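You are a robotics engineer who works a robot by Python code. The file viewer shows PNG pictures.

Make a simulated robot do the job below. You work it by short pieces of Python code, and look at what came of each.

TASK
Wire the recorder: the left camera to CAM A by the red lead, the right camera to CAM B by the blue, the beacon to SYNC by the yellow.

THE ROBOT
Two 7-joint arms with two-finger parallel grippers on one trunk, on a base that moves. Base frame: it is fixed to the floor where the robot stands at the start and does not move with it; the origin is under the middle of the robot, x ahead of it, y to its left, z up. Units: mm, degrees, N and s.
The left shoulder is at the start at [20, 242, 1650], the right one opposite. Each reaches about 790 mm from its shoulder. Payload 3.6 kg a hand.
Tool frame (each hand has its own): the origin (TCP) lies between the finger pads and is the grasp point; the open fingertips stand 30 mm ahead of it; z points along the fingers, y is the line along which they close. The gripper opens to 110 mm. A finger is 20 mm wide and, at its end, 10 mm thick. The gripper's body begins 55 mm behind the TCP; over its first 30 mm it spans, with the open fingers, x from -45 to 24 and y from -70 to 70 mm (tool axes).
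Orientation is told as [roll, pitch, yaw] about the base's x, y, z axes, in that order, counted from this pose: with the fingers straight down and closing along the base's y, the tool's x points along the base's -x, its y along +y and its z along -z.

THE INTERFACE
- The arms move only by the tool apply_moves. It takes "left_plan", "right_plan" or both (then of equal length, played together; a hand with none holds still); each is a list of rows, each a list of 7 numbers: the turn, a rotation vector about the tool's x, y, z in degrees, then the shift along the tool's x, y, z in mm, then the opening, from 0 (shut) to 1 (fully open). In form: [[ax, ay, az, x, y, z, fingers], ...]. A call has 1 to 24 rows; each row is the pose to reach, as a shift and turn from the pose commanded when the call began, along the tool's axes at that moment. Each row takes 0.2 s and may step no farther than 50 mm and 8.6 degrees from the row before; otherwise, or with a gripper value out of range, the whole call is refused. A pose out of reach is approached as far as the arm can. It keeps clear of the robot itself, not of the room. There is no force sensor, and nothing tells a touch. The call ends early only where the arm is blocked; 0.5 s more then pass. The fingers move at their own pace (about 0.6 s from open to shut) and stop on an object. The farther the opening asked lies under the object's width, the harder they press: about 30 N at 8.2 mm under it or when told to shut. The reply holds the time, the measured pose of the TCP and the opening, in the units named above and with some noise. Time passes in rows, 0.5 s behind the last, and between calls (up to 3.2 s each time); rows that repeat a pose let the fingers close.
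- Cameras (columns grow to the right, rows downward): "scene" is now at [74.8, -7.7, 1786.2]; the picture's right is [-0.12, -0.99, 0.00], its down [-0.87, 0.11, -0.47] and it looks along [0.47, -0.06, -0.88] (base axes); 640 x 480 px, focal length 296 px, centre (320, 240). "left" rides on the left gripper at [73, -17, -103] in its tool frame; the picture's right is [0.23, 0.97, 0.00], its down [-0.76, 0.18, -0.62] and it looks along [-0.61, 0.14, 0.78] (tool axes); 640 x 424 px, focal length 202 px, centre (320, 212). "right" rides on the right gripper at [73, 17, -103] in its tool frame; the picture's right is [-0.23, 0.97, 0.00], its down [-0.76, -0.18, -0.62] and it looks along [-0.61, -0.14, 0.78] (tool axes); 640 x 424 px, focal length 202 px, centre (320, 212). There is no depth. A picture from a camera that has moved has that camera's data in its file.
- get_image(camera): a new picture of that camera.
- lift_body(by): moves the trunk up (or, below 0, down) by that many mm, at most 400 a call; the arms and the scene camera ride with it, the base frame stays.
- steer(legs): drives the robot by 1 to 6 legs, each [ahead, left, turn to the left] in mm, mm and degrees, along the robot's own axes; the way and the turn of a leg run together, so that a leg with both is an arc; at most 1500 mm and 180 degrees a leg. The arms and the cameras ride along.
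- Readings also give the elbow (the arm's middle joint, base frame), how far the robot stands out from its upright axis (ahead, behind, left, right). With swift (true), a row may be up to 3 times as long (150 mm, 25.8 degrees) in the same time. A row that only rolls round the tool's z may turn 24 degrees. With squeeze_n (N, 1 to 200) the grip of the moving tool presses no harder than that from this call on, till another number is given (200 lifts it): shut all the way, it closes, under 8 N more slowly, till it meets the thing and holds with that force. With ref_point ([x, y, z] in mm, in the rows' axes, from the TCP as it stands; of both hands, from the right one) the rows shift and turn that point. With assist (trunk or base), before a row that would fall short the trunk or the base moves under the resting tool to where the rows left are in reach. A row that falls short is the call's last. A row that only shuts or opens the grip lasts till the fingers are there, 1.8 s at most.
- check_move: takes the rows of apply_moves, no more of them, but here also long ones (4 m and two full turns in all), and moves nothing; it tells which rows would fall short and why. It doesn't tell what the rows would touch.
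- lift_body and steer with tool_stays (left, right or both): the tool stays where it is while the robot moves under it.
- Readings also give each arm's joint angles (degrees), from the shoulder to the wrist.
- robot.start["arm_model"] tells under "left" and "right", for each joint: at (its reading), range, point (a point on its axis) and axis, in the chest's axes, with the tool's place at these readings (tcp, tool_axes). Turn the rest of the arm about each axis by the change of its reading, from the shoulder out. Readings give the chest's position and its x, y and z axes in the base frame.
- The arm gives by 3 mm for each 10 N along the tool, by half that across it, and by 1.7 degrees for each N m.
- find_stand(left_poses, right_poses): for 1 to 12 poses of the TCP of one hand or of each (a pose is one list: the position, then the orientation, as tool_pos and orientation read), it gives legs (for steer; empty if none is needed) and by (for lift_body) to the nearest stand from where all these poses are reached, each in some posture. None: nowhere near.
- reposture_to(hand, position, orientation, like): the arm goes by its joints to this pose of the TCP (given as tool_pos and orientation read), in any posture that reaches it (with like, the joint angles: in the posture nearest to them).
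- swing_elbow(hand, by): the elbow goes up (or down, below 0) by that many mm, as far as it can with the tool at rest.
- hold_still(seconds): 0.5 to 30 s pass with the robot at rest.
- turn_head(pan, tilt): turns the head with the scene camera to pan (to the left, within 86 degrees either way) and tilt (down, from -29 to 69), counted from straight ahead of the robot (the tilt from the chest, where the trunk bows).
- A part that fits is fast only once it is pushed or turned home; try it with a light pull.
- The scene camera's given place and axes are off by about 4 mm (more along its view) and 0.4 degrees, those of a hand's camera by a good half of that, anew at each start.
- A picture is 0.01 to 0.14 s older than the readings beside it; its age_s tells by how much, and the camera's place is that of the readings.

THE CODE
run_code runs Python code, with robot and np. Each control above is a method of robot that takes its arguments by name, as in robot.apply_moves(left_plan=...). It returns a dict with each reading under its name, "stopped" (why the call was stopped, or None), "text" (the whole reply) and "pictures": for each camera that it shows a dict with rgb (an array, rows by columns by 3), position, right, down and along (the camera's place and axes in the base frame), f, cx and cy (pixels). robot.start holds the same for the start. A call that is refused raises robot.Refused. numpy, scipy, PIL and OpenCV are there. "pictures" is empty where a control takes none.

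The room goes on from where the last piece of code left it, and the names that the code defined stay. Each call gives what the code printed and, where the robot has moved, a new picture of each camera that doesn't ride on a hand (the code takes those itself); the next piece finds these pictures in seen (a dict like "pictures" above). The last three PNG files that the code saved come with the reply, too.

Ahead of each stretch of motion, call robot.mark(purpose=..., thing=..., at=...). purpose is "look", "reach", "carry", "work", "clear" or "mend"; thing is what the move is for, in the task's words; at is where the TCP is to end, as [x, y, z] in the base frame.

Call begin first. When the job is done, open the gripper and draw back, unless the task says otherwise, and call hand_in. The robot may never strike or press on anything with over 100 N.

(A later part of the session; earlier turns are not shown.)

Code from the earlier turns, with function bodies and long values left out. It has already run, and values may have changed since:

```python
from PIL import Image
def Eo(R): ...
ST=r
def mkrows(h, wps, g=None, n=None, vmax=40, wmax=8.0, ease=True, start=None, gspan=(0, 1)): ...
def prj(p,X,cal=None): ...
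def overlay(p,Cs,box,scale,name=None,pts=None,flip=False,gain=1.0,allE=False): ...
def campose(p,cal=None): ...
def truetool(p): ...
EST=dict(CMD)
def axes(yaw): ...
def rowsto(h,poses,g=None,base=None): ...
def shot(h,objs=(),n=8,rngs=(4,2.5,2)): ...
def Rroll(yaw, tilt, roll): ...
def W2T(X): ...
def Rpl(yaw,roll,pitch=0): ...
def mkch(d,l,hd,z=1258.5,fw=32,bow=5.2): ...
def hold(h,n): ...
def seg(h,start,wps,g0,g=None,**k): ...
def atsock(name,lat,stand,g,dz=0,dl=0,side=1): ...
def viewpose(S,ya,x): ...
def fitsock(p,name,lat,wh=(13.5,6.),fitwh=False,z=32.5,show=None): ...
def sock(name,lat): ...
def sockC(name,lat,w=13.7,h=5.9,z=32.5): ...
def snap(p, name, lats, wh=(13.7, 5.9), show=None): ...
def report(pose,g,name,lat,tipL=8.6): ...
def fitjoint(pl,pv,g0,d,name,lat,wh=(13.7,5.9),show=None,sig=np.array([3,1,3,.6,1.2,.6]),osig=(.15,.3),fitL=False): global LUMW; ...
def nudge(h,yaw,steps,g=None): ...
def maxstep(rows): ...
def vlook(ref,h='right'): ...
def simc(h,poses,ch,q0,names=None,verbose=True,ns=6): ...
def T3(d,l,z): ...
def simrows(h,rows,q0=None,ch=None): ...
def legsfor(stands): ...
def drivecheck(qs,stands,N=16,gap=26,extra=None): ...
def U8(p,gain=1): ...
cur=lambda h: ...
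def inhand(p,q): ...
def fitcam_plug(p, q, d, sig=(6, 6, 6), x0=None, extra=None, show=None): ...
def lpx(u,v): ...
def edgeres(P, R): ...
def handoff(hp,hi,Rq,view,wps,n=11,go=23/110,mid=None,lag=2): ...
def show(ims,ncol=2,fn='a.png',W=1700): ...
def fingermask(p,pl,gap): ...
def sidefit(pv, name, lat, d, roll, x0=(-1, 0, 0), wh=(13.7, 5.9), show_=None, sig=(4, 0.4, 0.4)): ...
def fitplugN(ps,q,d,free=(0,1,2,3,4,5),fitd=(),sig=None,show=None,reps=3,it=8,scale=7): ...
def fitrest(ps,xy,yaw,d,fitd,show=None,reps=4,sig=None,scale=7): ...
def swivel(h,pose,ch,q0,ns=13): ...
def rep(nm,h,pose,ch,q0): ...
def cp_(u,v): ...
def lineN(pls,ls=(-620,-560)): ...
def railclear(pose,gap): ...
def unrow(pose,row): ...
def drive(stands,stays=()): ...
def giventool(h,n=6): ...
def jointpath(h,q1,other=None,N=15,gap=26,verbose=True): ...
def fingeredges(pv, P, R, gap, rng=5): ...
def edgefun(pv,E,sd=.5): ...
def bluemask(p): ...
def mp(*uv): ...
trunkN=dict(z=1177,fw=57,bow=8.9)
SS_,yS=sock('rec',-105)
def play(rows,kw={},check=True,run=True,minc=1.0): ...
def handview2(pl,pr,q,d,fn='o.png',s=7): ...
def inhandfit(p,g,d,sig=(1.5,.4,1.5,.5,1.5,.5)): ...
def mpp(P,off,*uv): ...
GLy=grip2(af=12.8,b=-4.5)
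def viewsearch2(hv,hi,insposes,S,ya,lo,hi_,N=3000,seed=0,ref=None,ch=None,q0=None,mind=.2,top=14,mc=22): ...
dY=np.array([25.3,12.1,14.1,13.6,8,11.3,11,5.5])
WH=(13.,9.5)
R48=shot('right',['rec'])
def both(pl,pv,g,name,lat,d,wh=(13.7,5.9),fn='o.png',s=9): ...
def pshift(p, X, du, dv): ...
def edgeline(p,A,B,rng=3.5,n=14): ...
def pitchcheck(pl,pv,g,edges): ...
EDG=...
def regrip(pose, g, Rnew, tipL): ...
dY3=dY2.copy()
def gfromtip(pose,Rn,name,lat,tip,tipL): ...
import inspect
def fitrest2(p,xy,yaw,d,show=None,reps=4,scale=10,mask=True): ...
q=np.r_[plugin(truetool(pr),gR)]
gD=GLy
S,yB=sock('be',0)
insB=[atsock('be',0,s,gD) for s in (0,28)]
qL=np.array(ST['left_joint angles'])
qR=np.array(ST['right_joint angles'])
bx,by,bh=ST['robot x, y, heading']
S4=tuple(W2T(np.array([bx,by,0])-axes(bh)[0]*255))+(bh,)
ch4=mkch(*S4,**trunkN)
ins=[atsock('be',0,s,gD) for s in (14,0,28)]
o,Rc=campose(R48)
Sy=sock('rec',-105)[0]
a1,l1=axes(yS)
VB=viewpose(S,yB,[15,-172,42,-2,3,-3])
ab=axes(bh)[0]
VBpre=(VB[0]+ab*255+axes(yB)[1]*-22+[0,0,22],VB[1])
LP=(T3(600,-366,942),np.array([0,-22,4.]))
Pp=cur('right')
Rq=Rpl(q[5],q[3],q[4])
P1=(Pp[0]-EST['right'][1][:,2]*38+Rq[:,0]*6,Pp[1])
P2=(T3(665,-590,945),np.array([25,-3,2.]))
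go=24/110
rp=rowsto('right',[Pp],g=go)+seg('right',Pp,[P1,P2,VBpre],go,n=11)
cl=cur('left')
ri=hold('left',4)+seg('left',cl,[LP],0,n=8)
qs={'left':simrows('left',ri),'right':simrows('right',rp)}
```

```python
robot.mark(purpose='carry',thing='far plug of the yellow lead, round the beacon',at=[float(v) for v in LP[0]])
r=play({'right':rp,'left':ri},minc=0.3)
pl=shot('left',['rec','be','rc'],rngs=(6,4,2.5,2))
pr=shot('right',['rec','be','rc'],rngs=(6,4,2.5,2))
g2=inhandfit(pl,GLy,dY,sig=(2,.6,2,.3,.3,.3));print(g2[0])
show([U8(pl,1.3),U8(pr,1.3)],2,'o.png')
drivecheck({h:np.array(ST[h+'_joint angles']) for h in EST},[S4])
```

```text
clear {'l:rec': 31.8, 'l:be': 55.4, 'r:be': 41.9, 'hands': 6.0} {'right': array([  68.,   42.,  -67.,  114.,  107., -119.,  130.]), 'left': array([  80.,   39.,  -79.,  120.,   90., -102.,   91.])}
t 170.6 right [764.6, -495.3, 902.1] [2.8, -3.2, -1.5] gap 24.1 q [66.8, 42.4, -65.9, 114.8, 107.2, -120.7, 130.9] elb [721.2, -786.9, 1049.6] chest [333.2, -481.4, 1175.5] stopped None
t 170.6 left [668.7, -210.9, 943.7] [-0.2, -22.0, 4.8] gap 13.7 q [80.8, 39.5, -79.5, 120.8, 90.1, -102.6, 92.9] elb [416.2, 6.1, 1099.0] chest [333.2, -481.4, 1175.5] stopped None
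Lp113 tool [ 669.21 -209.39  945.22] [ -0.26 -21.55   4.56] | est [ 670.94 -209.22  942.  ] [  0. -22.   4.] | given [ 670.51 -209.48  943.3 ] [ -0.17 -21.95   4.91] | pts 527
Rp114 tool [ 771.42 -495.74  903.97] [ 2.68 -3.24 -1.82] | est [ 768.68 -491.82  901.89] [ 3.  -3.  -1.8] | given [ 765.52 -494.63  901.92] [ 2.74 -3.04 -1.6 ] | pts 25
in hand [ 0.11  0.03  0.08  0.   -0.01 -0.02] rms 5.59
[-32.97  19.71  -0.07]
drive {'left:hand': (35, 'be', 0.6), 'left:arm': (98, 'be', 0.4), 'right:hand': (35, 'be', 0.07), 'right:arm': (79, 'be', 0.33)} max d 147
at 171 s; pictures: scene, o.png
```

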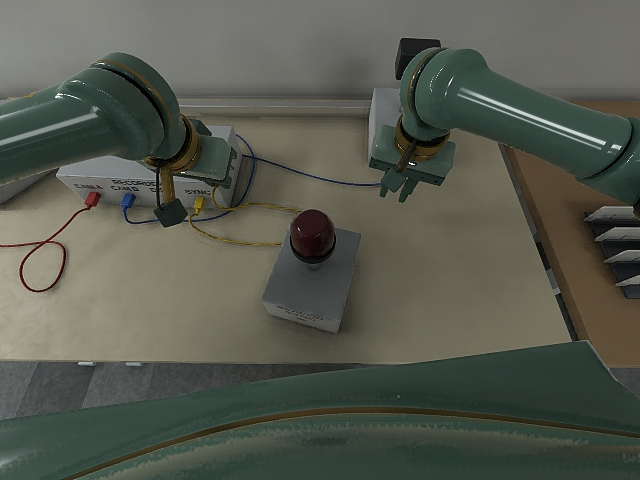

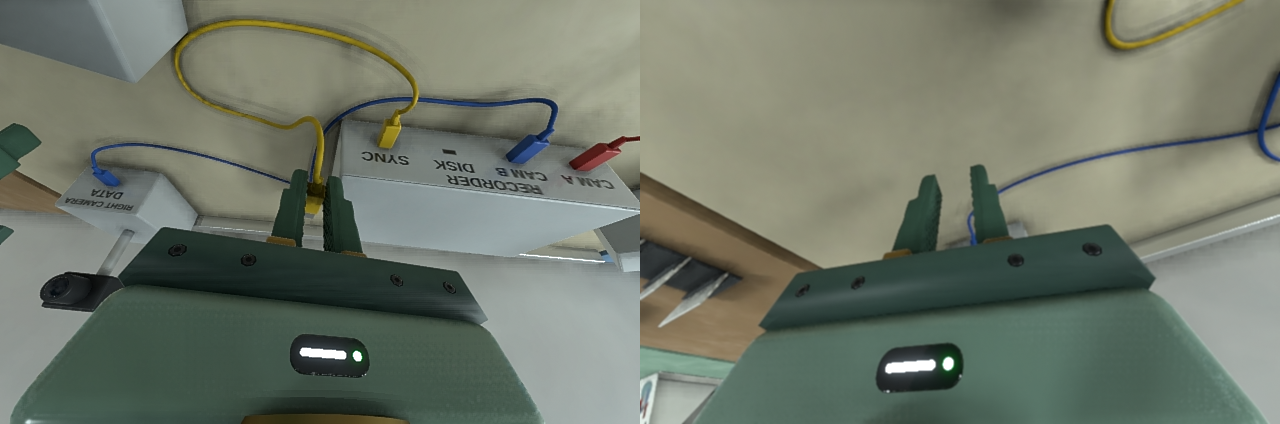

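```python
endL=EST['left'][0]-ab*255
robot.mark(purpose='carry',thing='far plug of the yellow lead, to the front of the beacon',at=[float(v) for v in endL])
r=drive([S4])
for h in ('left','right'):
    EST[h]=giventool(h)
pl=shot('left',['rec','be','rc'],rngs=(9,6,4,2.5,2))
pr=shot('right',['be','rc'],rngs=(9,6,4,2.5,2))
show([U8(pl,1.3),U8(pr,1.3)],2,'o.png')
```

```text
172.7 [47.3, -605.8, 23.7] [-101.33 -599.12] None []
left [432.0, -310.4, 945.1] [ 437.74 -307.62  942.  ] [-0.2, -21.9, 5.0] [  0.  -22.    4.6] [80.8, 39.5, -79.5, 120.8, 90.1, -102.6, 92.8] [ 152.61 -134.82] 1095.9 13.7
right [529.8, -593.3, 902.7] [ 538.44 -589.18  901.89] [2.9, -3.2, -1.4] [ 3.  -3.  -1.2] [66.8, 42.3, -65.9, 114.6, 107.2, -120.7, 130.8] [ 255.81 -978.37] 1049.8 24.1
Lp115 tool [ 433.78 -313.05  943.81] [ -0.18 -21.95   5.2 ] | est [ 435.12 -310.6   943.78] [ -0.13 -22.09   5.01] | given [ 435.12 -310.6   943.78] [ -0.13 -22.09   5.01] | pts 309
Rp116 tool [ 532.27 -594.59  901.  ] [ 2.93 -3.28 -1.34] | est [ 531.57 -594.24  901.31] [ 2.78 -3.04 -1.44] | given [ 531.57 -594.24  901.31] [ 2.78 -3.04 -1.44] | pts 282
at 173 s; pictures: scene, o.png
```

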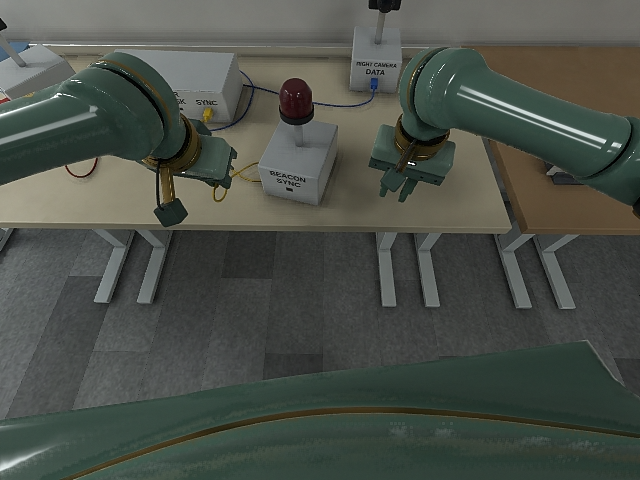

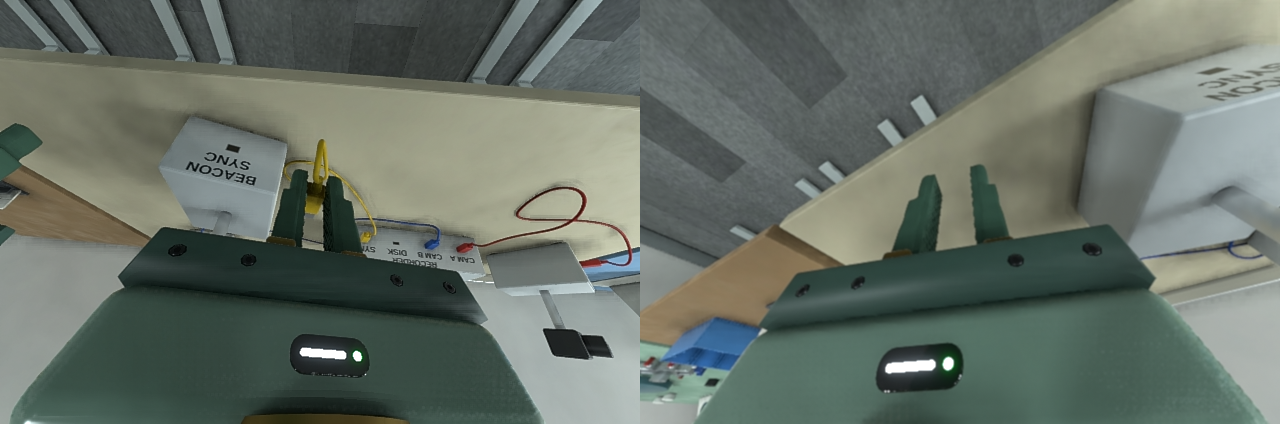

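```python
ps=shot('scene',['be','rc','rec'],rngs=(9,6,4,2.5))
ims=[]
for P in (pl,pr,ps):
    c=prj(P,S).astype(int);w=24 if P is not ps else 16
    ims.append(overlay(P,[sockC('be',0,*WH)],(c[0]-w,c[1]-w,c[0]+w,c[1]+w),12 if P is not ps else 18,gain=1.3))
    print(P['name'],prj(P,S),np.linalg.norm(prj(P,S+[0,0,1])-prj(P,S)),fitsock(P,'be',0,wh=WH) if P is not ps else '')
show(ims,3,'o.png')
Image.fromarray(U8(ps,1.3)[70:230,170:350]).resize((1260,1120),Image.LANCZOS).save('b.png')
Image.fromarray(U8(pl,1.3)[100:260,240:480]).resize((1440,960),Image.LANCZOS).save('a.png')
```

```text
Lp115 be 0 socket d(lat,z),w,h [-1.02  0.5  13.    9.5 ] sd [0.15 0.13] rms 3.0
Lp115 [234.17 148.49] 0.6593522679584449 [-1.02  0.5  13.    9.5 ]
Rp116 be 0 socket d(lat,z),w,h [-2.28  0.76 13.    9.5 ] sd [0.2  0.18] rms 3.6
Rp116 [575.82  69.98] 1.4693366468752649 [-2.28  0.76 13.    9.5 ]
Sp117 [289.49 189.73] 0.31772469687284266
at 173 s; pictures: o.png, b.png, a.png
```

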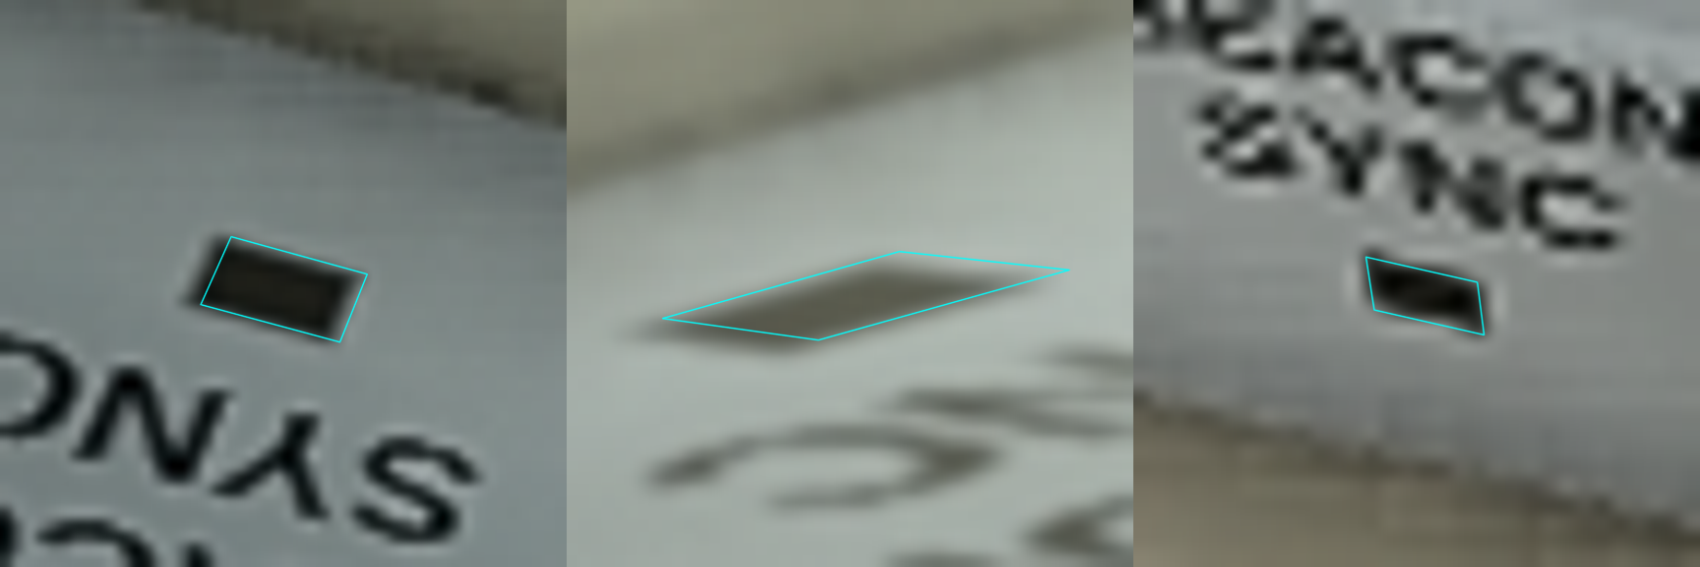

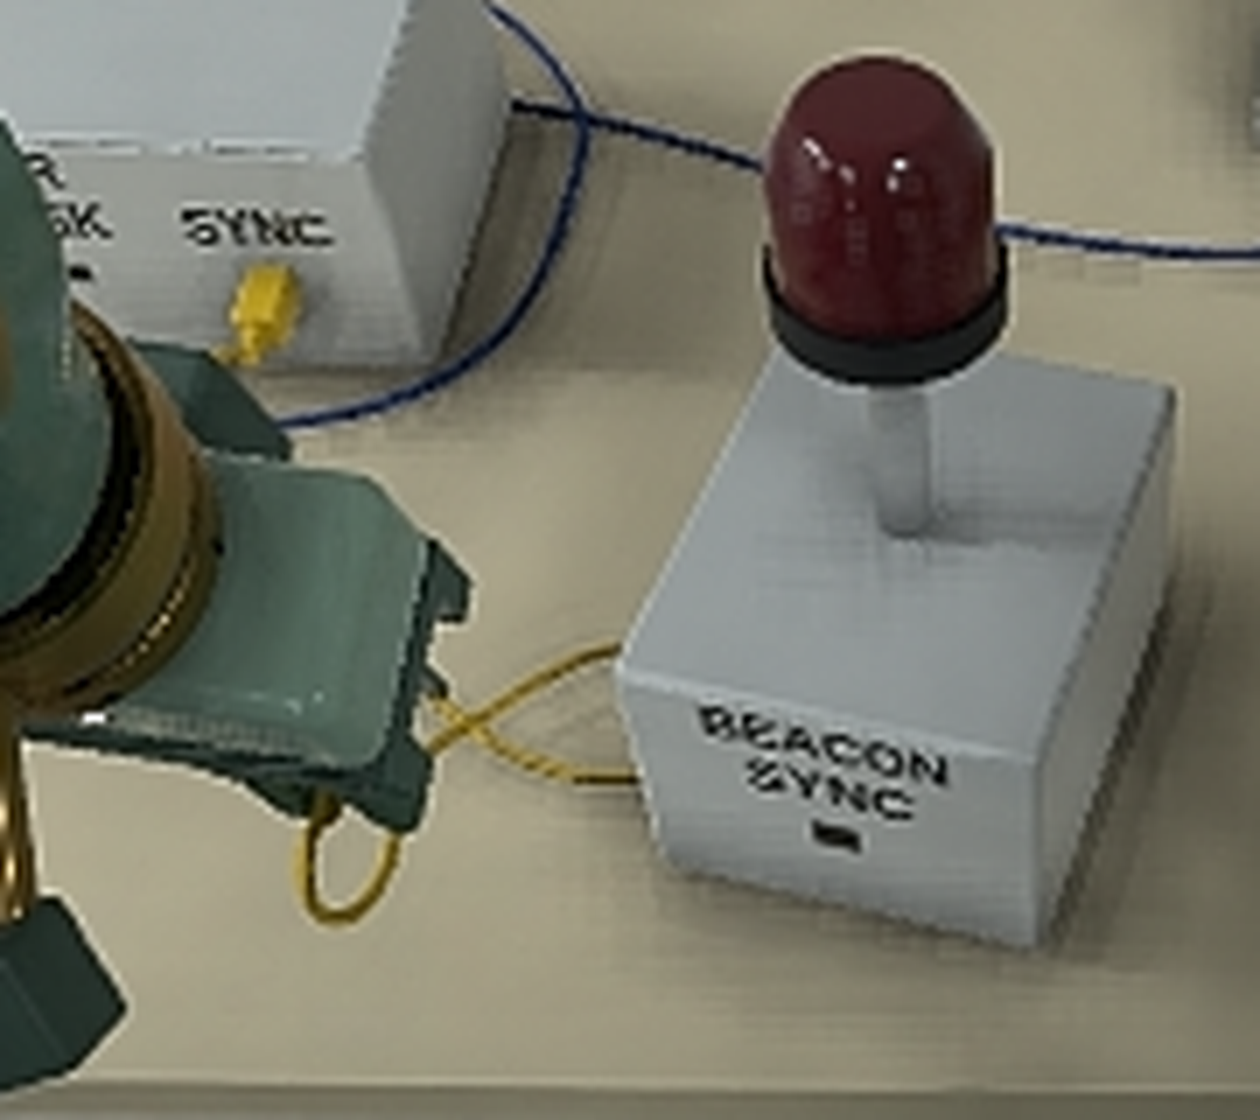

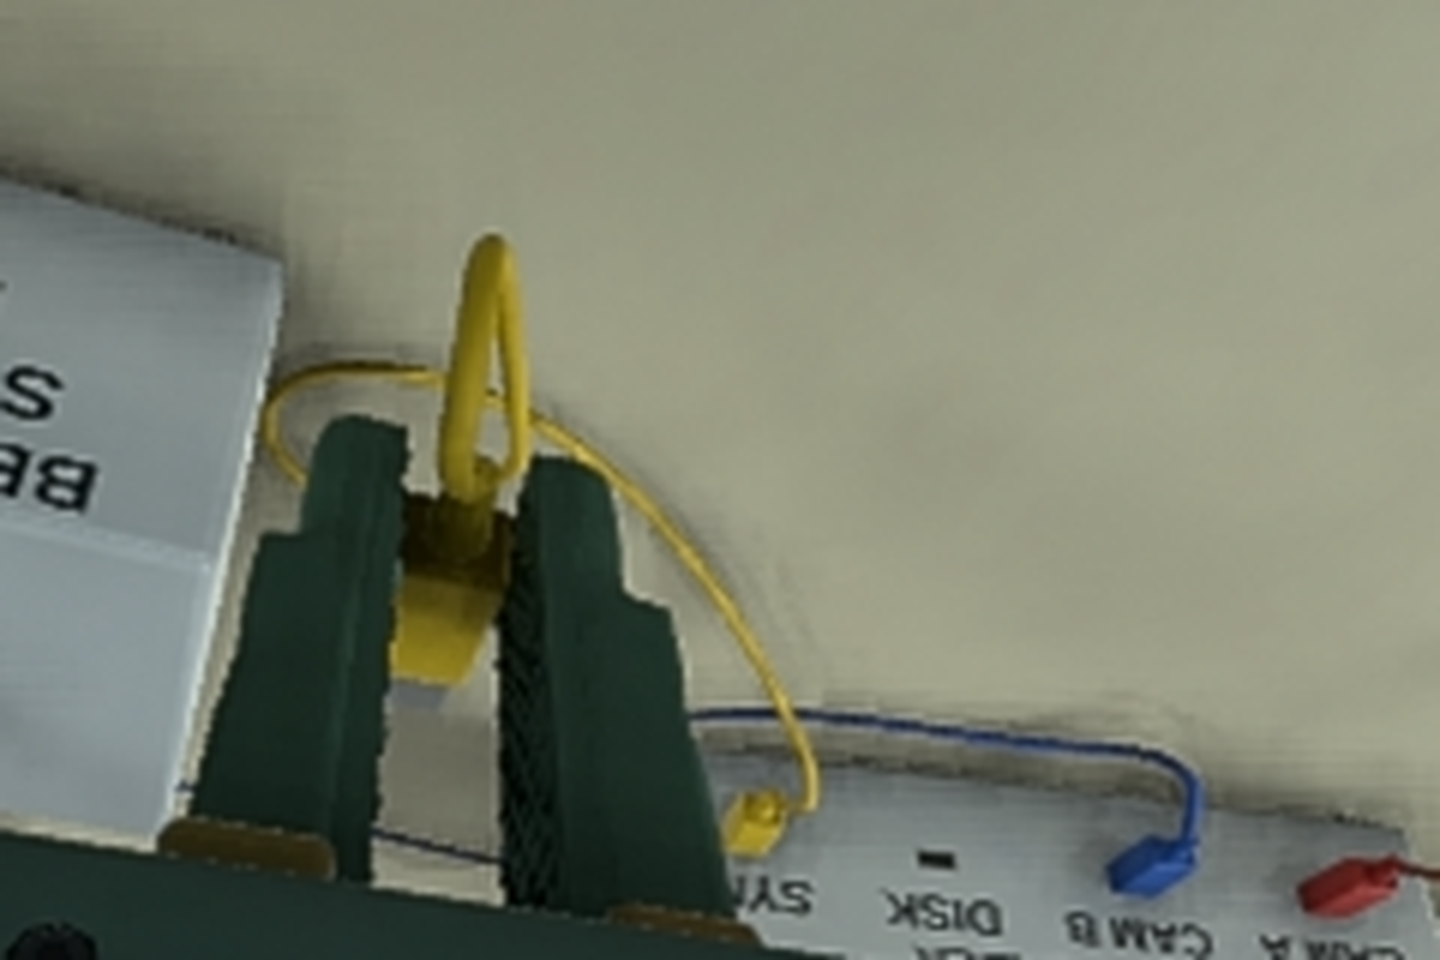

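```python
for i in range(2): snap(pr,'be',[0],wh=WH);snap(pl,'be',[0],wh=WH)
R49=pr
print(truetool(pl)[0],truetool(pr)[0])
EST['left']=truetool(pl)
gD=(np.array([-32.93,19.7,0.]),GLy[1])
tgt=atsock('be',0,27.5,gD)
c0=cur('left')
w1=(np.array([tgt[0][0]-14,tgt[0][1]+18,tgt[0][2]+16]),np.array([0,-22,1.]))
rows=mkrows('left',[w1,tgt],start=EST['left'],vmax=28)
print(len(rows),maxstep(rows))
robot.mark(purpose='carry',thing='far plug of the yellow lead, to the beacon socket',at=[float(v) for v in tgt[0]])
r=play({'left':rows})
pl=shot('left',['be','rec'],rngs=(6,4,2.5,2))
report(truetool(pl),gD,'be',0,tipL=13.2)
pv=vlook(R49)
both(pl,pv,gD,'be',0,dY3,wh=WH)
```

```text
Rp116 be 0 socket d(lat,z),w,h [-2.28  0.76 13.    9.5 ] sd [0.2  0.18] rms 3.6
Lp115 be 0 socket d(lat,z),w,h [-1.02  0.5  13.    9.5 ] sd [0.15 0.13] rms 3.0
Rp116 be 0 socket d(lat,z),w,h [-0.02  0.02 13.    9.5 ] sd [0.21 0.18] rms 3.7
Lp115 be 0 socket d(lat,z),w,h [ 0.  -0.  13.   9.5] sd [0.15 0.13] rms 3.0
[ 433.71 -312.    943.37] [ 531.7  -593.85  901.61]
7 (np.float64(22.985320634769902), np.float64(1.0217865286395862))
clear {'l:table': 26.4, 'l:be': 41.4} {'left': array([ 72.,  24., -86., 110.,  74., -98.,  93.])}
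t 174.7 left [457.5, -397.8, 859.0] [0.1, -22.0, 0.5] gap 13.7 q [71.6, 23.6, -85.5, 109.7, 74.6, -98.1, 92.9] elb [223.8, -156.9, 1039.0] chest [98.4, -582.6, 1175.5] stopped None
Lp118 tool [ 457.94 -398.64  858.18] [  0.04 -21.95   0.49] | est [ 457.48 -398.35  857.59] [  0.   -22.     0.36] | given [ 459.28 -397.23  860.51] [  0.   -22.03   0.41] | pts 189
body front (along,left,up) [-27.05  -0.19   0.56] tip [-13.85  -0.16   0.54] roll,pitch,yaw [90.04  0.05  0.15]
at 175 s; pictures: scene, o.png
```

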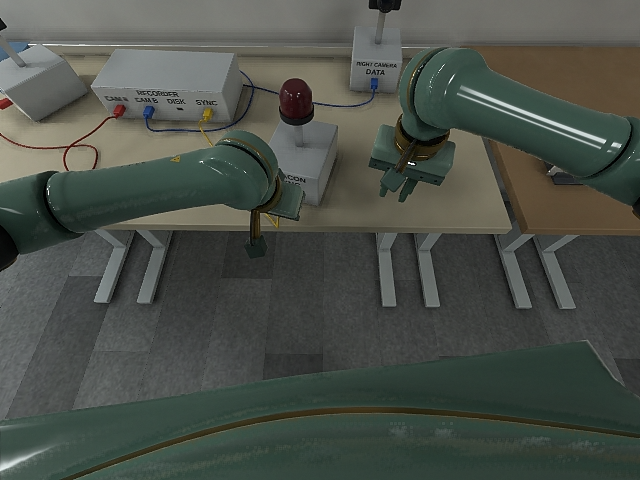

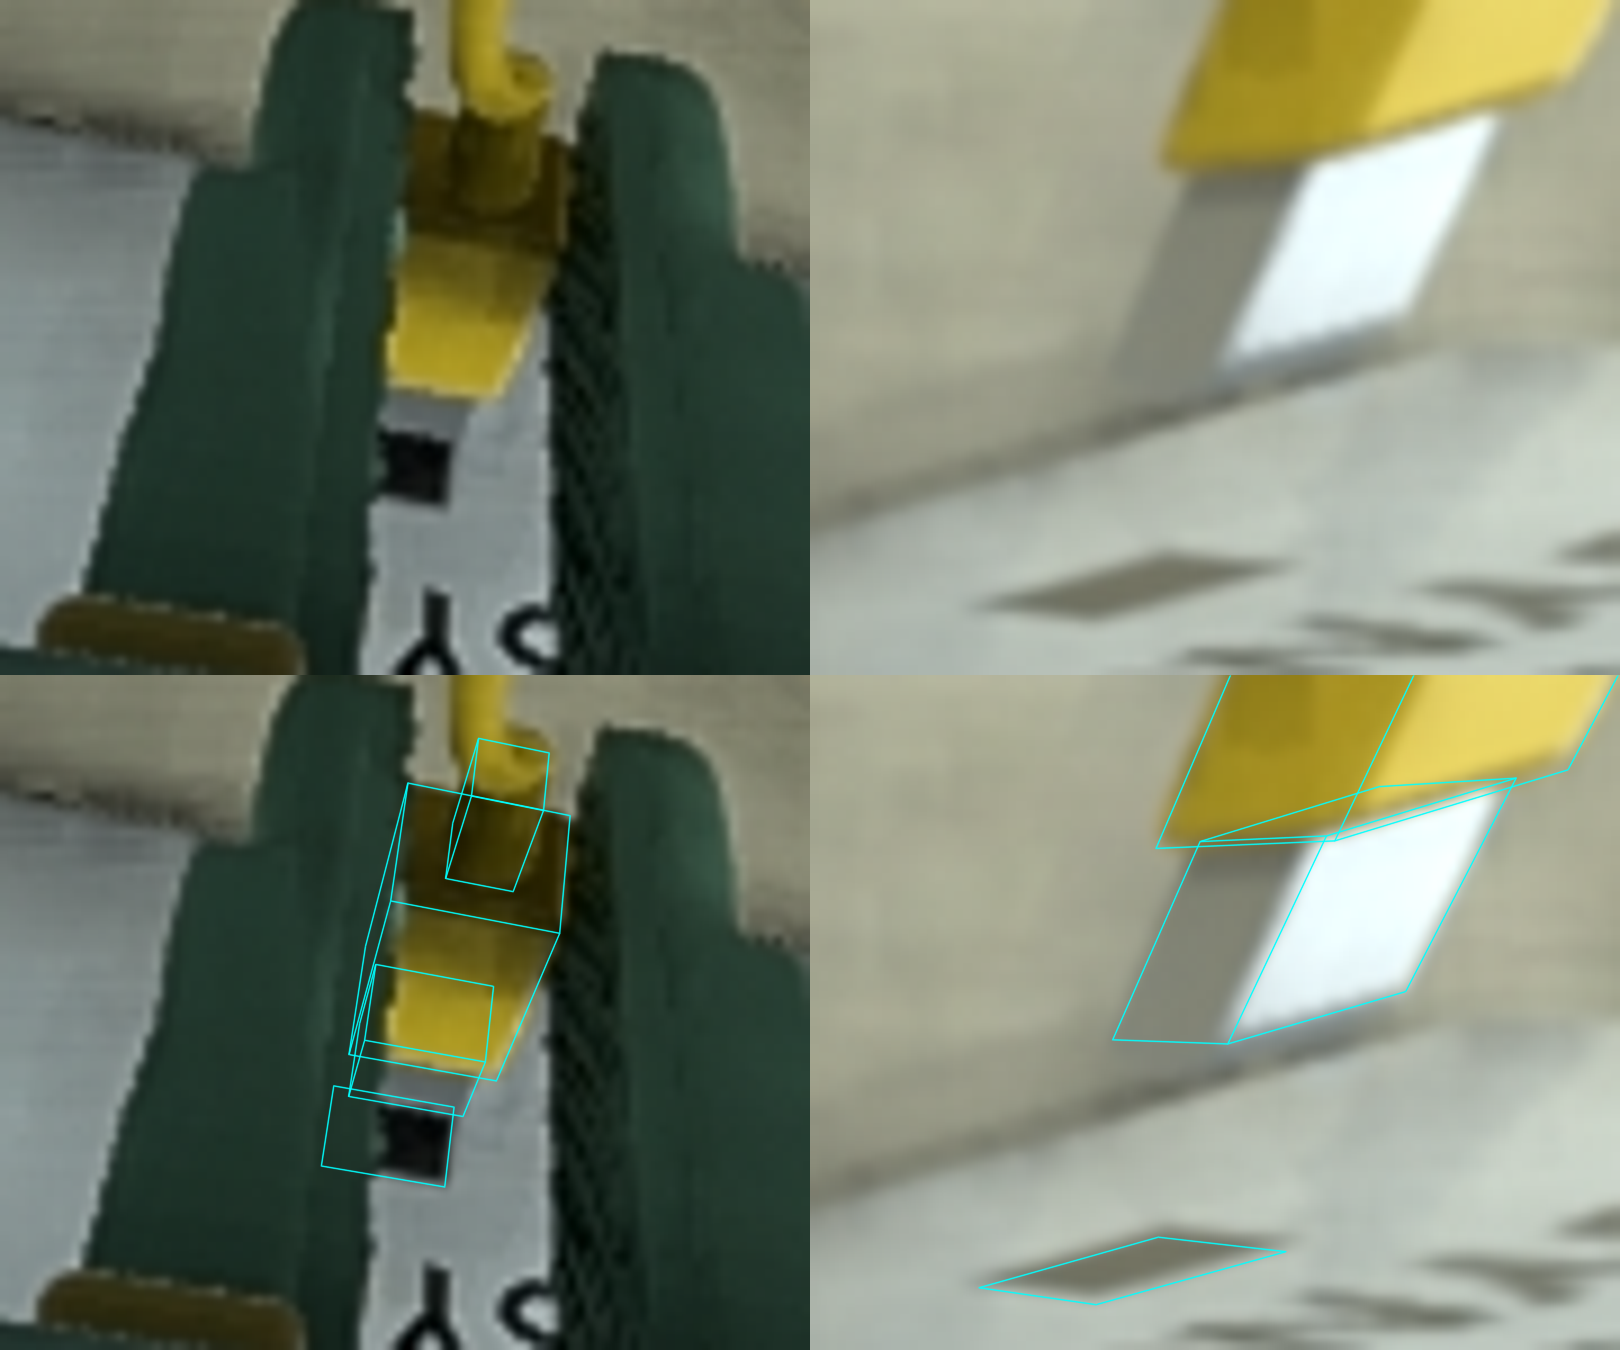

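```python
for i in range(2): snap(pv,'be',[0],wh=WH)
R50=pv
ims=[]
gJ=fitjoint(pl,pv,gD,dY3,'be',0,wh=WH,show=ims,sig=np.array([3,1,3,.005,.005,.005]),osig=(.3,.2))
report(truetool(pl),gJ,'be',0,tipL=13.2);print(gJ[0])
print(EDG)
pitchcheck(pl,pv,gJ,EDG)
show(ims,2,'o.png')
```

```text
v be 0 socket d(lat,z),w,h [ 1.55 -1.5  13.    9.5 ] sd [0.28 0.22] rms 3.6
v be 0 socket d(lat,z),w,h [ 0.02  0.02 13.    9.5 ] sd [0.26 0.22] rms 3.5
joint [ 0.14 -0.03  0.06  0.    0.   -0.    0.27  0.   -0.13  0.02 -0.  ] sd [0.06 0.11 0.14 0.   0.   0.  ] rms 6.73
body front (along,left,up) [-26.92  -0.22   0.62] tip [-13.72  -0.18   0.6 ] roll,pitch,yaw [90.04  0.05  0.15]
[-33.07  19.64  -0.03]
{'body low': (-10, -1.5, -6.6, -5.6), 'body far': (-13, -2, 6.6, 5.6), 'body ridge': (-13, -2, -6.6, 5.6), 'tip low': (1.5, 10, -5.5, -4), 'tip ridge': (1.5, 9.5, -5.5, 4), 'tip far': (1.5, 9.5, 5.5, 4)}
body low     angle -1.7 -> extra nose-down -2.9 deg; offset 1.50 px, sd 0.31, len 20
code157:8: RuntimeWarning: invalid value encountered in scalar divide
  out.append((f*np.linalg.norm(b-a),(w*ss).sum()/w.sum()))
body far     angle nan -> extra nose-down nan deg; offset nan px, sd nan, len 31
body ridge   angle nan -> extra nose-down nan deg; offset nan px, sd nan, len 29
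tip low      angle -0.5 -> extra nose-down -0.8 deg; offset 0.94 px, sd 0.08, len 18
tip ridge    angle -1.0 -> extra nose-down -1.5 deg; offset 1.00 px, sd 0.07, len 18
tip far      angle -4.1 -> extra nose-down -6.2 deg; offset 0.44 px, sd 0.55, len 19
at 175 s; pictures: o.png
```

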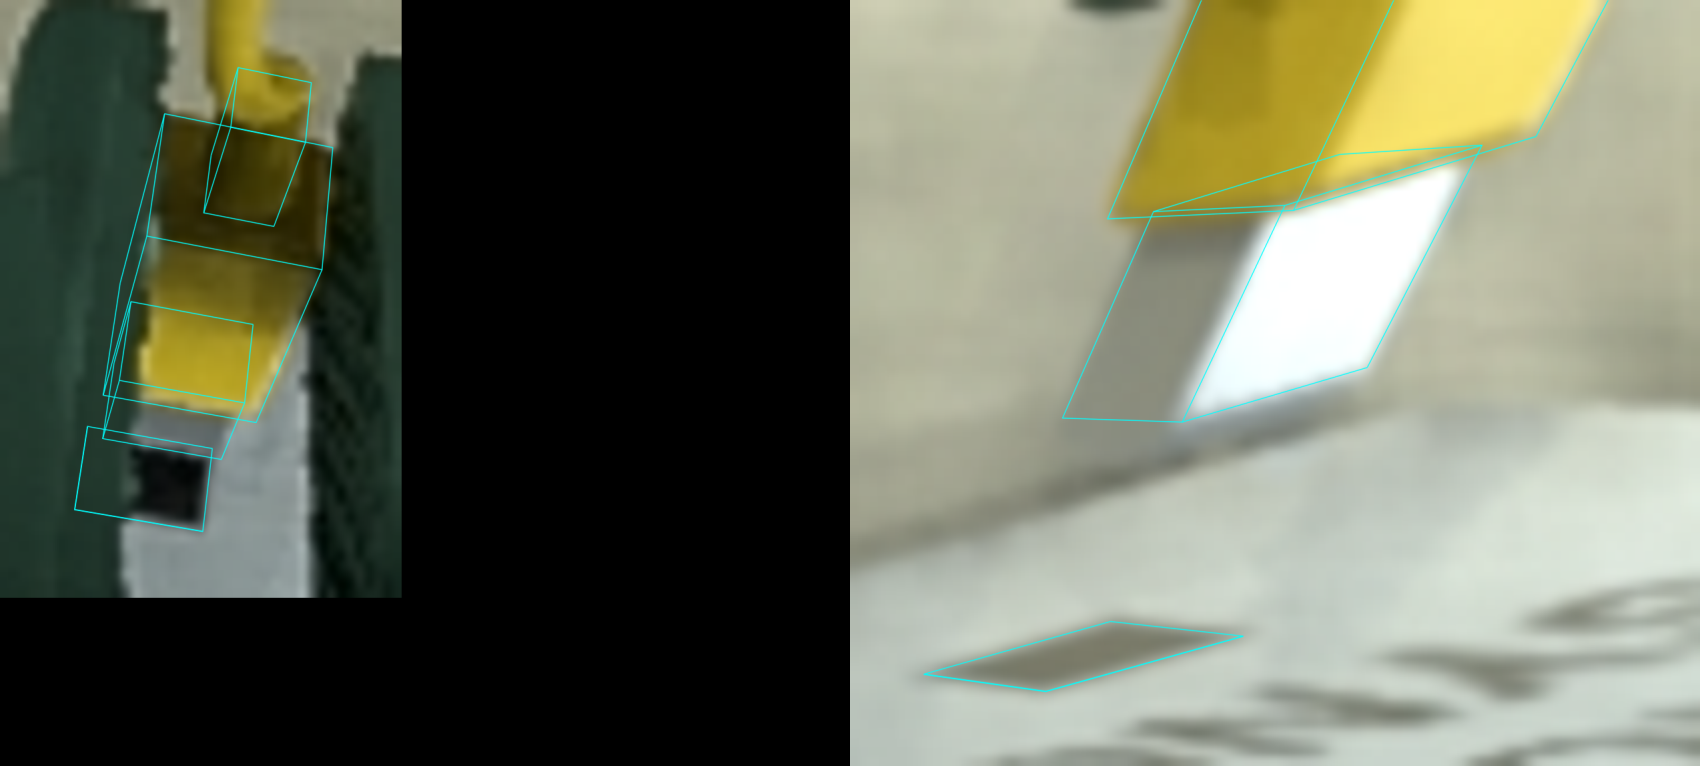

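```python
EST['left']=truetool(pl)
gD=gfromtip(EST['left'],GLy[1],'be',0,(-13.4,-0.5,0.4),13.2);print(gD[0])
tgt=atsock('be',0,16.4,gD)
print(tgt[0]-EST['left'][0])
robot.mark(purpose='carry',thing='far plug of the yellow lead, to the beacon socket',at=[float(v) for v in tgt[0]])
r=play({'left':mkrows('left',[tgt],start=EST['left'],n=2,ease=False)})
pl=shot('left',['be','rec'],rngs=(6,4,2.5,2))
report(truetool(pl),gD,'be',0,tipL=13.2)
pv=vlook(R50)
both(pl,pv,gD,'be',0,dY3,wh=WH)
```

```text
[-33.38  19.84  -0.34]
[10.18  0.7  -0.44]
clear {'l:table': 26.6, 'l:be': 30.8} {'left': array([ 72.,  23., -85., 107.,  75., -97.,  91.])}
t 176.1 left [468.3, -395.0, 857.9] [0.0, -21.9, 0.1] gap 13.7 q [71.7, 23.2, -84.9, 107.5, 74.6, -96.8, 90.2] elb [227.9, -161.4, 1037.2] chest [98.5, -582.6, 1175.5] stopped None
Lp119 tool [ 467.55 -395.68  857.72] [  0.   -21.96   0.01] | est [ 468.12 -397.94  857.73] [  0.   -22.     0.36] | given [ 469.77 -394.34  857.47] [  0.01 -22.07  -0.08] | pts 215
body front (along,left,up) [-16.97   2.05  -0.03] tip [-3.77  1.97 -0.04] roll,pitch,yaw [90.    0.04 -0.35]
at 176 s; pictures: scene, o.png
```

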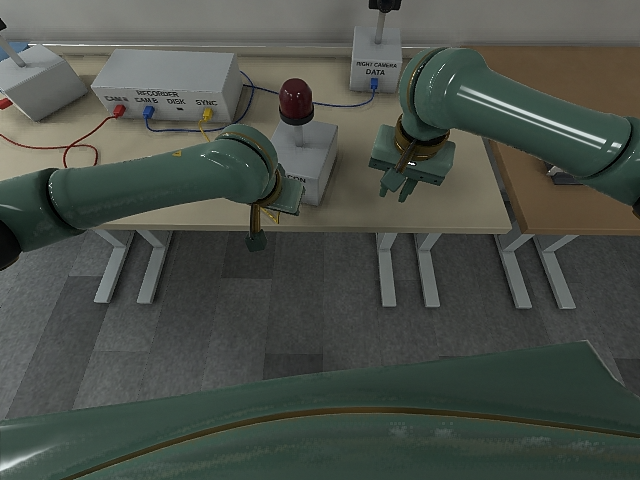

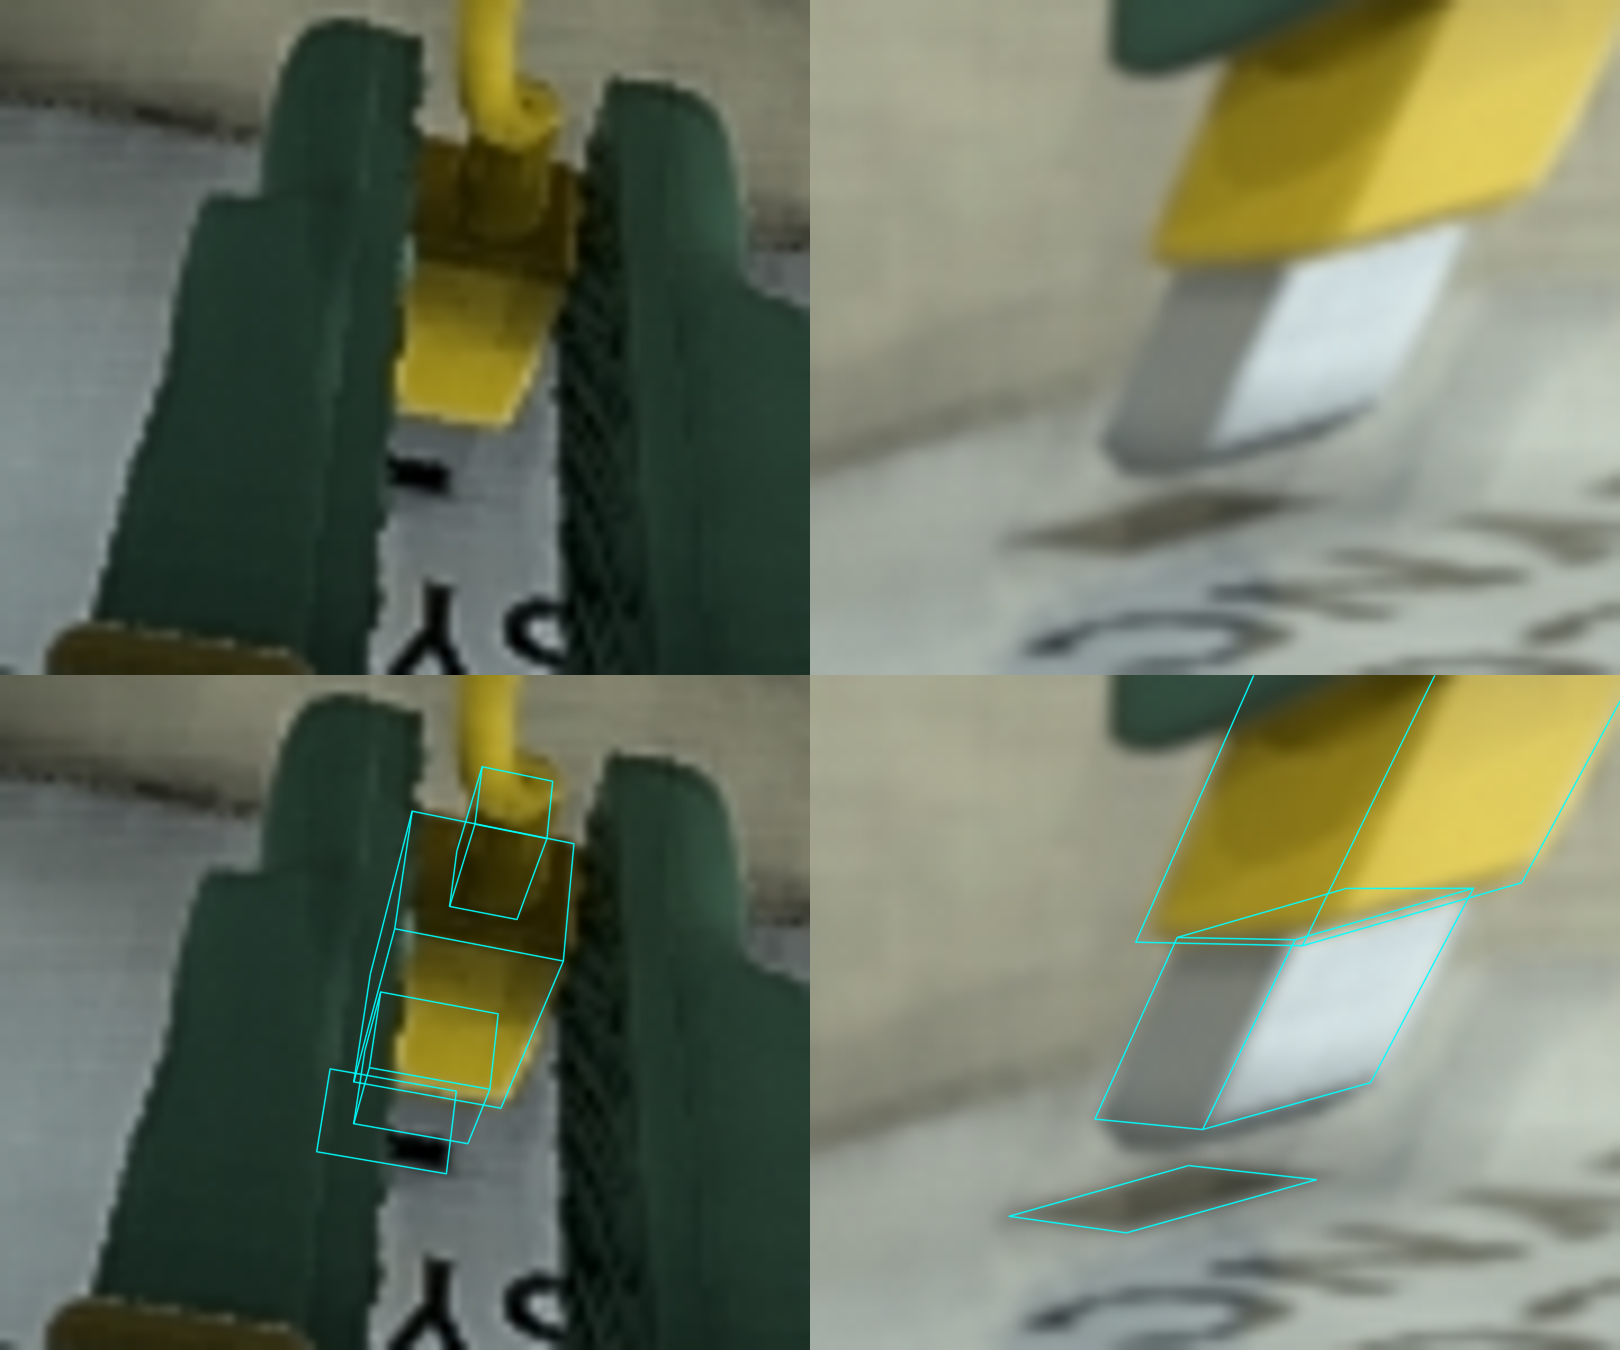

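```python
EST['left']=truetool(pl)
tgt=atsock('be',0,15.4,gD,dl=-0.1)
tgt=(tgt[0],Eo(EST['left'][1]))
print(tgt[0]-EST['left'][0])
robot.mark(purpose='carry',thing='far plug of the yellow lead, to the beacon socket',at=[float(v) for v in tgt[0]])
r=play({'left':rowsto('left',[tgt])})
pl=shot('left',['be','rec'],rngs=(6,4,2.5,2))
report(truetool(pl),gD,'be',0,tipL=13.2)
pv=vlook(R50)
both(pl,pv,gD,'be',0,dY3,wh=WH)
```

```text
[ 1.57 -2.35  0.01]
clear {'l:table': 26.6, 'l:be': 29.7} {'left': array([ 72.,  23., -85., 107.,  75., -97.,  90.])}
t 176.8 left [470.0, -397.6, 858.0] [0.0, -21.9, 0.1] gap 13.7 q [71.8, 22.4, -85.0, 106.8, 74.6, -96.8, 90.3] elb [230.5, -164.6, 1038.3] chest [98.5, -582.6, 1175.5] stopped None
Lp120 tool [ 469.31 -398.42  857.62] [ -0.08 -21.92  -0.04] | est [ 469.12 -398.03  857.73] [  0.   -21.96   0.01] | given [ 471.48 -398.24  857.79] [ -0.01 -21.92  -0.01] | pts 221
body front (along,left,up) [-15.25  -0.77  -0.16] tip [-2.05 -0.86 -0.18] roll,pitch,yaw [89.92  0.08 -0.43]
at 177 s; pictures: scene, o.png
```

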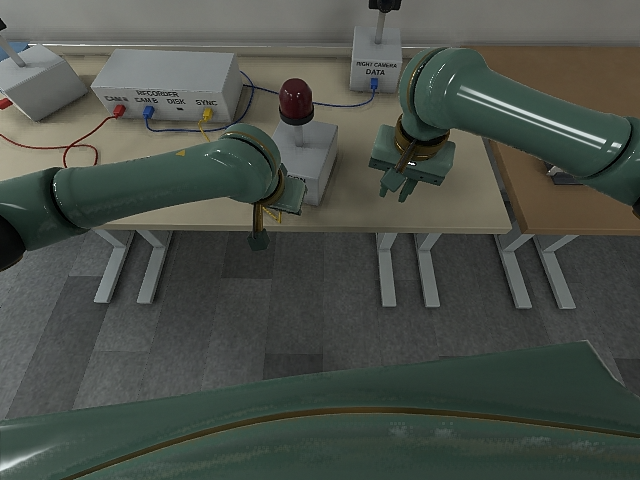

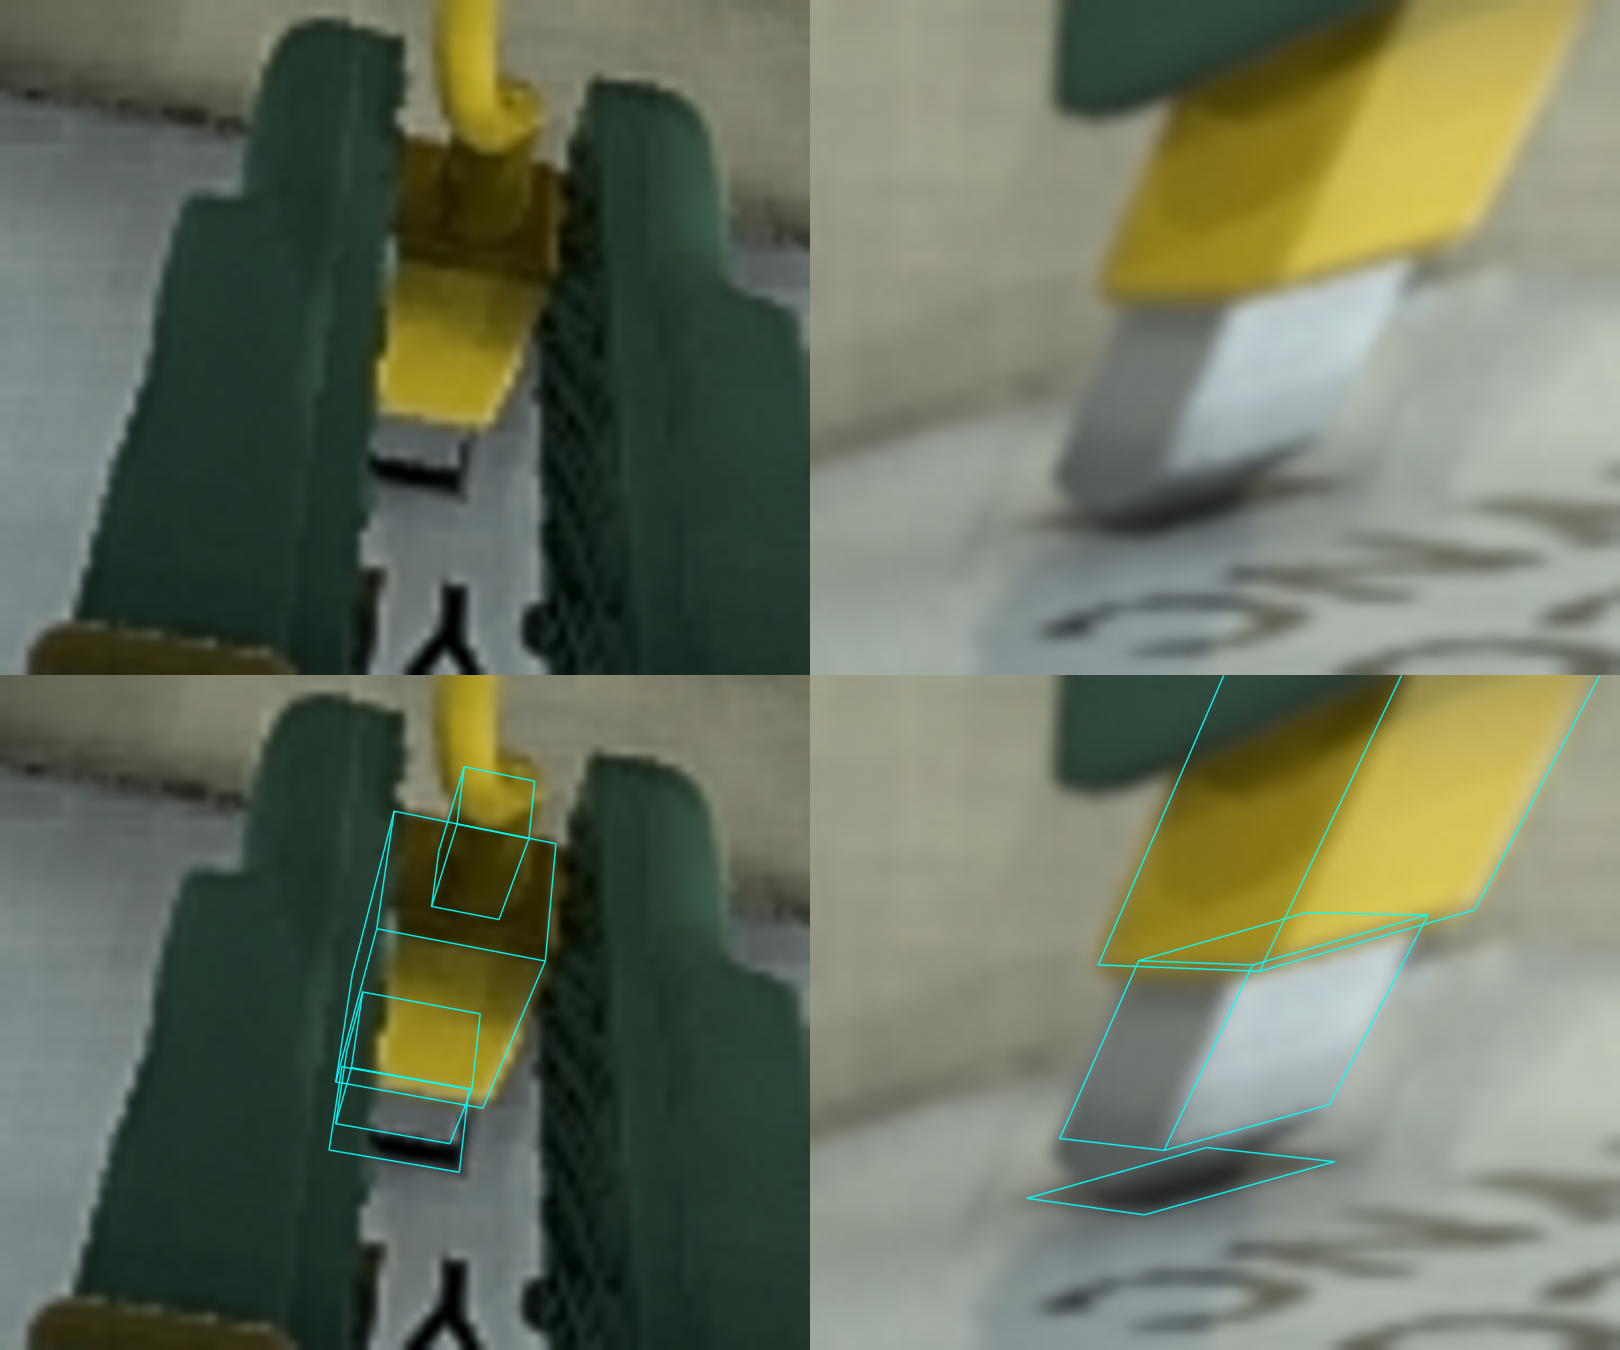

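```python
EST['left']=truetool(pl)
aB,lB=axes(yB)
end=EST['left'][0]+aB*9
robot.mark(purpose='work',thing='yellow lead plug into the beacon',at=[float(v) for v in end])
r=play({'left':nudge('left',yB,[(1.5,0.4,0.4),(5,0.4,0.4),(9,0.4,0.4)])})
pl=shot('left',['be','rec'],rngs=(9,4,2.5,2))
report(truetool(pl),gD,'be',0,tipL=13.2)
report(EST['left'],gD,'be',0,tipL=13.2)
pv=vlook(R50)
both(pl,pv,gD,'be',0,dY3,wh=WH)
```

```text
clear {'l:table': 26.8, 'l:be': 20.5} {'left': array([ 72.,  22., -85., 105.,  75., -96.,  89.])}
t 177.6 left [475.4, -396.9, 858.7] [0.0, -21.7, 0.1] gap 13.7 q [72.0, 21.9, -84.7, 105.3, 75.2, -96.5, 89.2] elb [231.4, -163.3, 1040.7] chest [98.1, -582.6, 1175.5] stopped None
Lp121 tool [ 475.36 -397.84  858.01] [ -0.07 -21.73   0.02] | est [ 478.3  -397.96  858.02] [ -0.08 -21.92  -0.04] | given [ 475.99 -396.79  858.06] [ -0.06 -21.75  -0.05] | pts 235
body front (along,left,up) [-9.26 -0.18  0.12] tip [ 3.94 -0.27  0.06] roll,pitch,yaw [89.93  0.27 -0.37]
body front (along,left,up) [-6.25 -0.37  0.24] tip [ 6.95 -0.46  0.22] roll,pitch,yaw [89.92  0.08 -0.43]
at 178 s; pictures: scene, o.png
```

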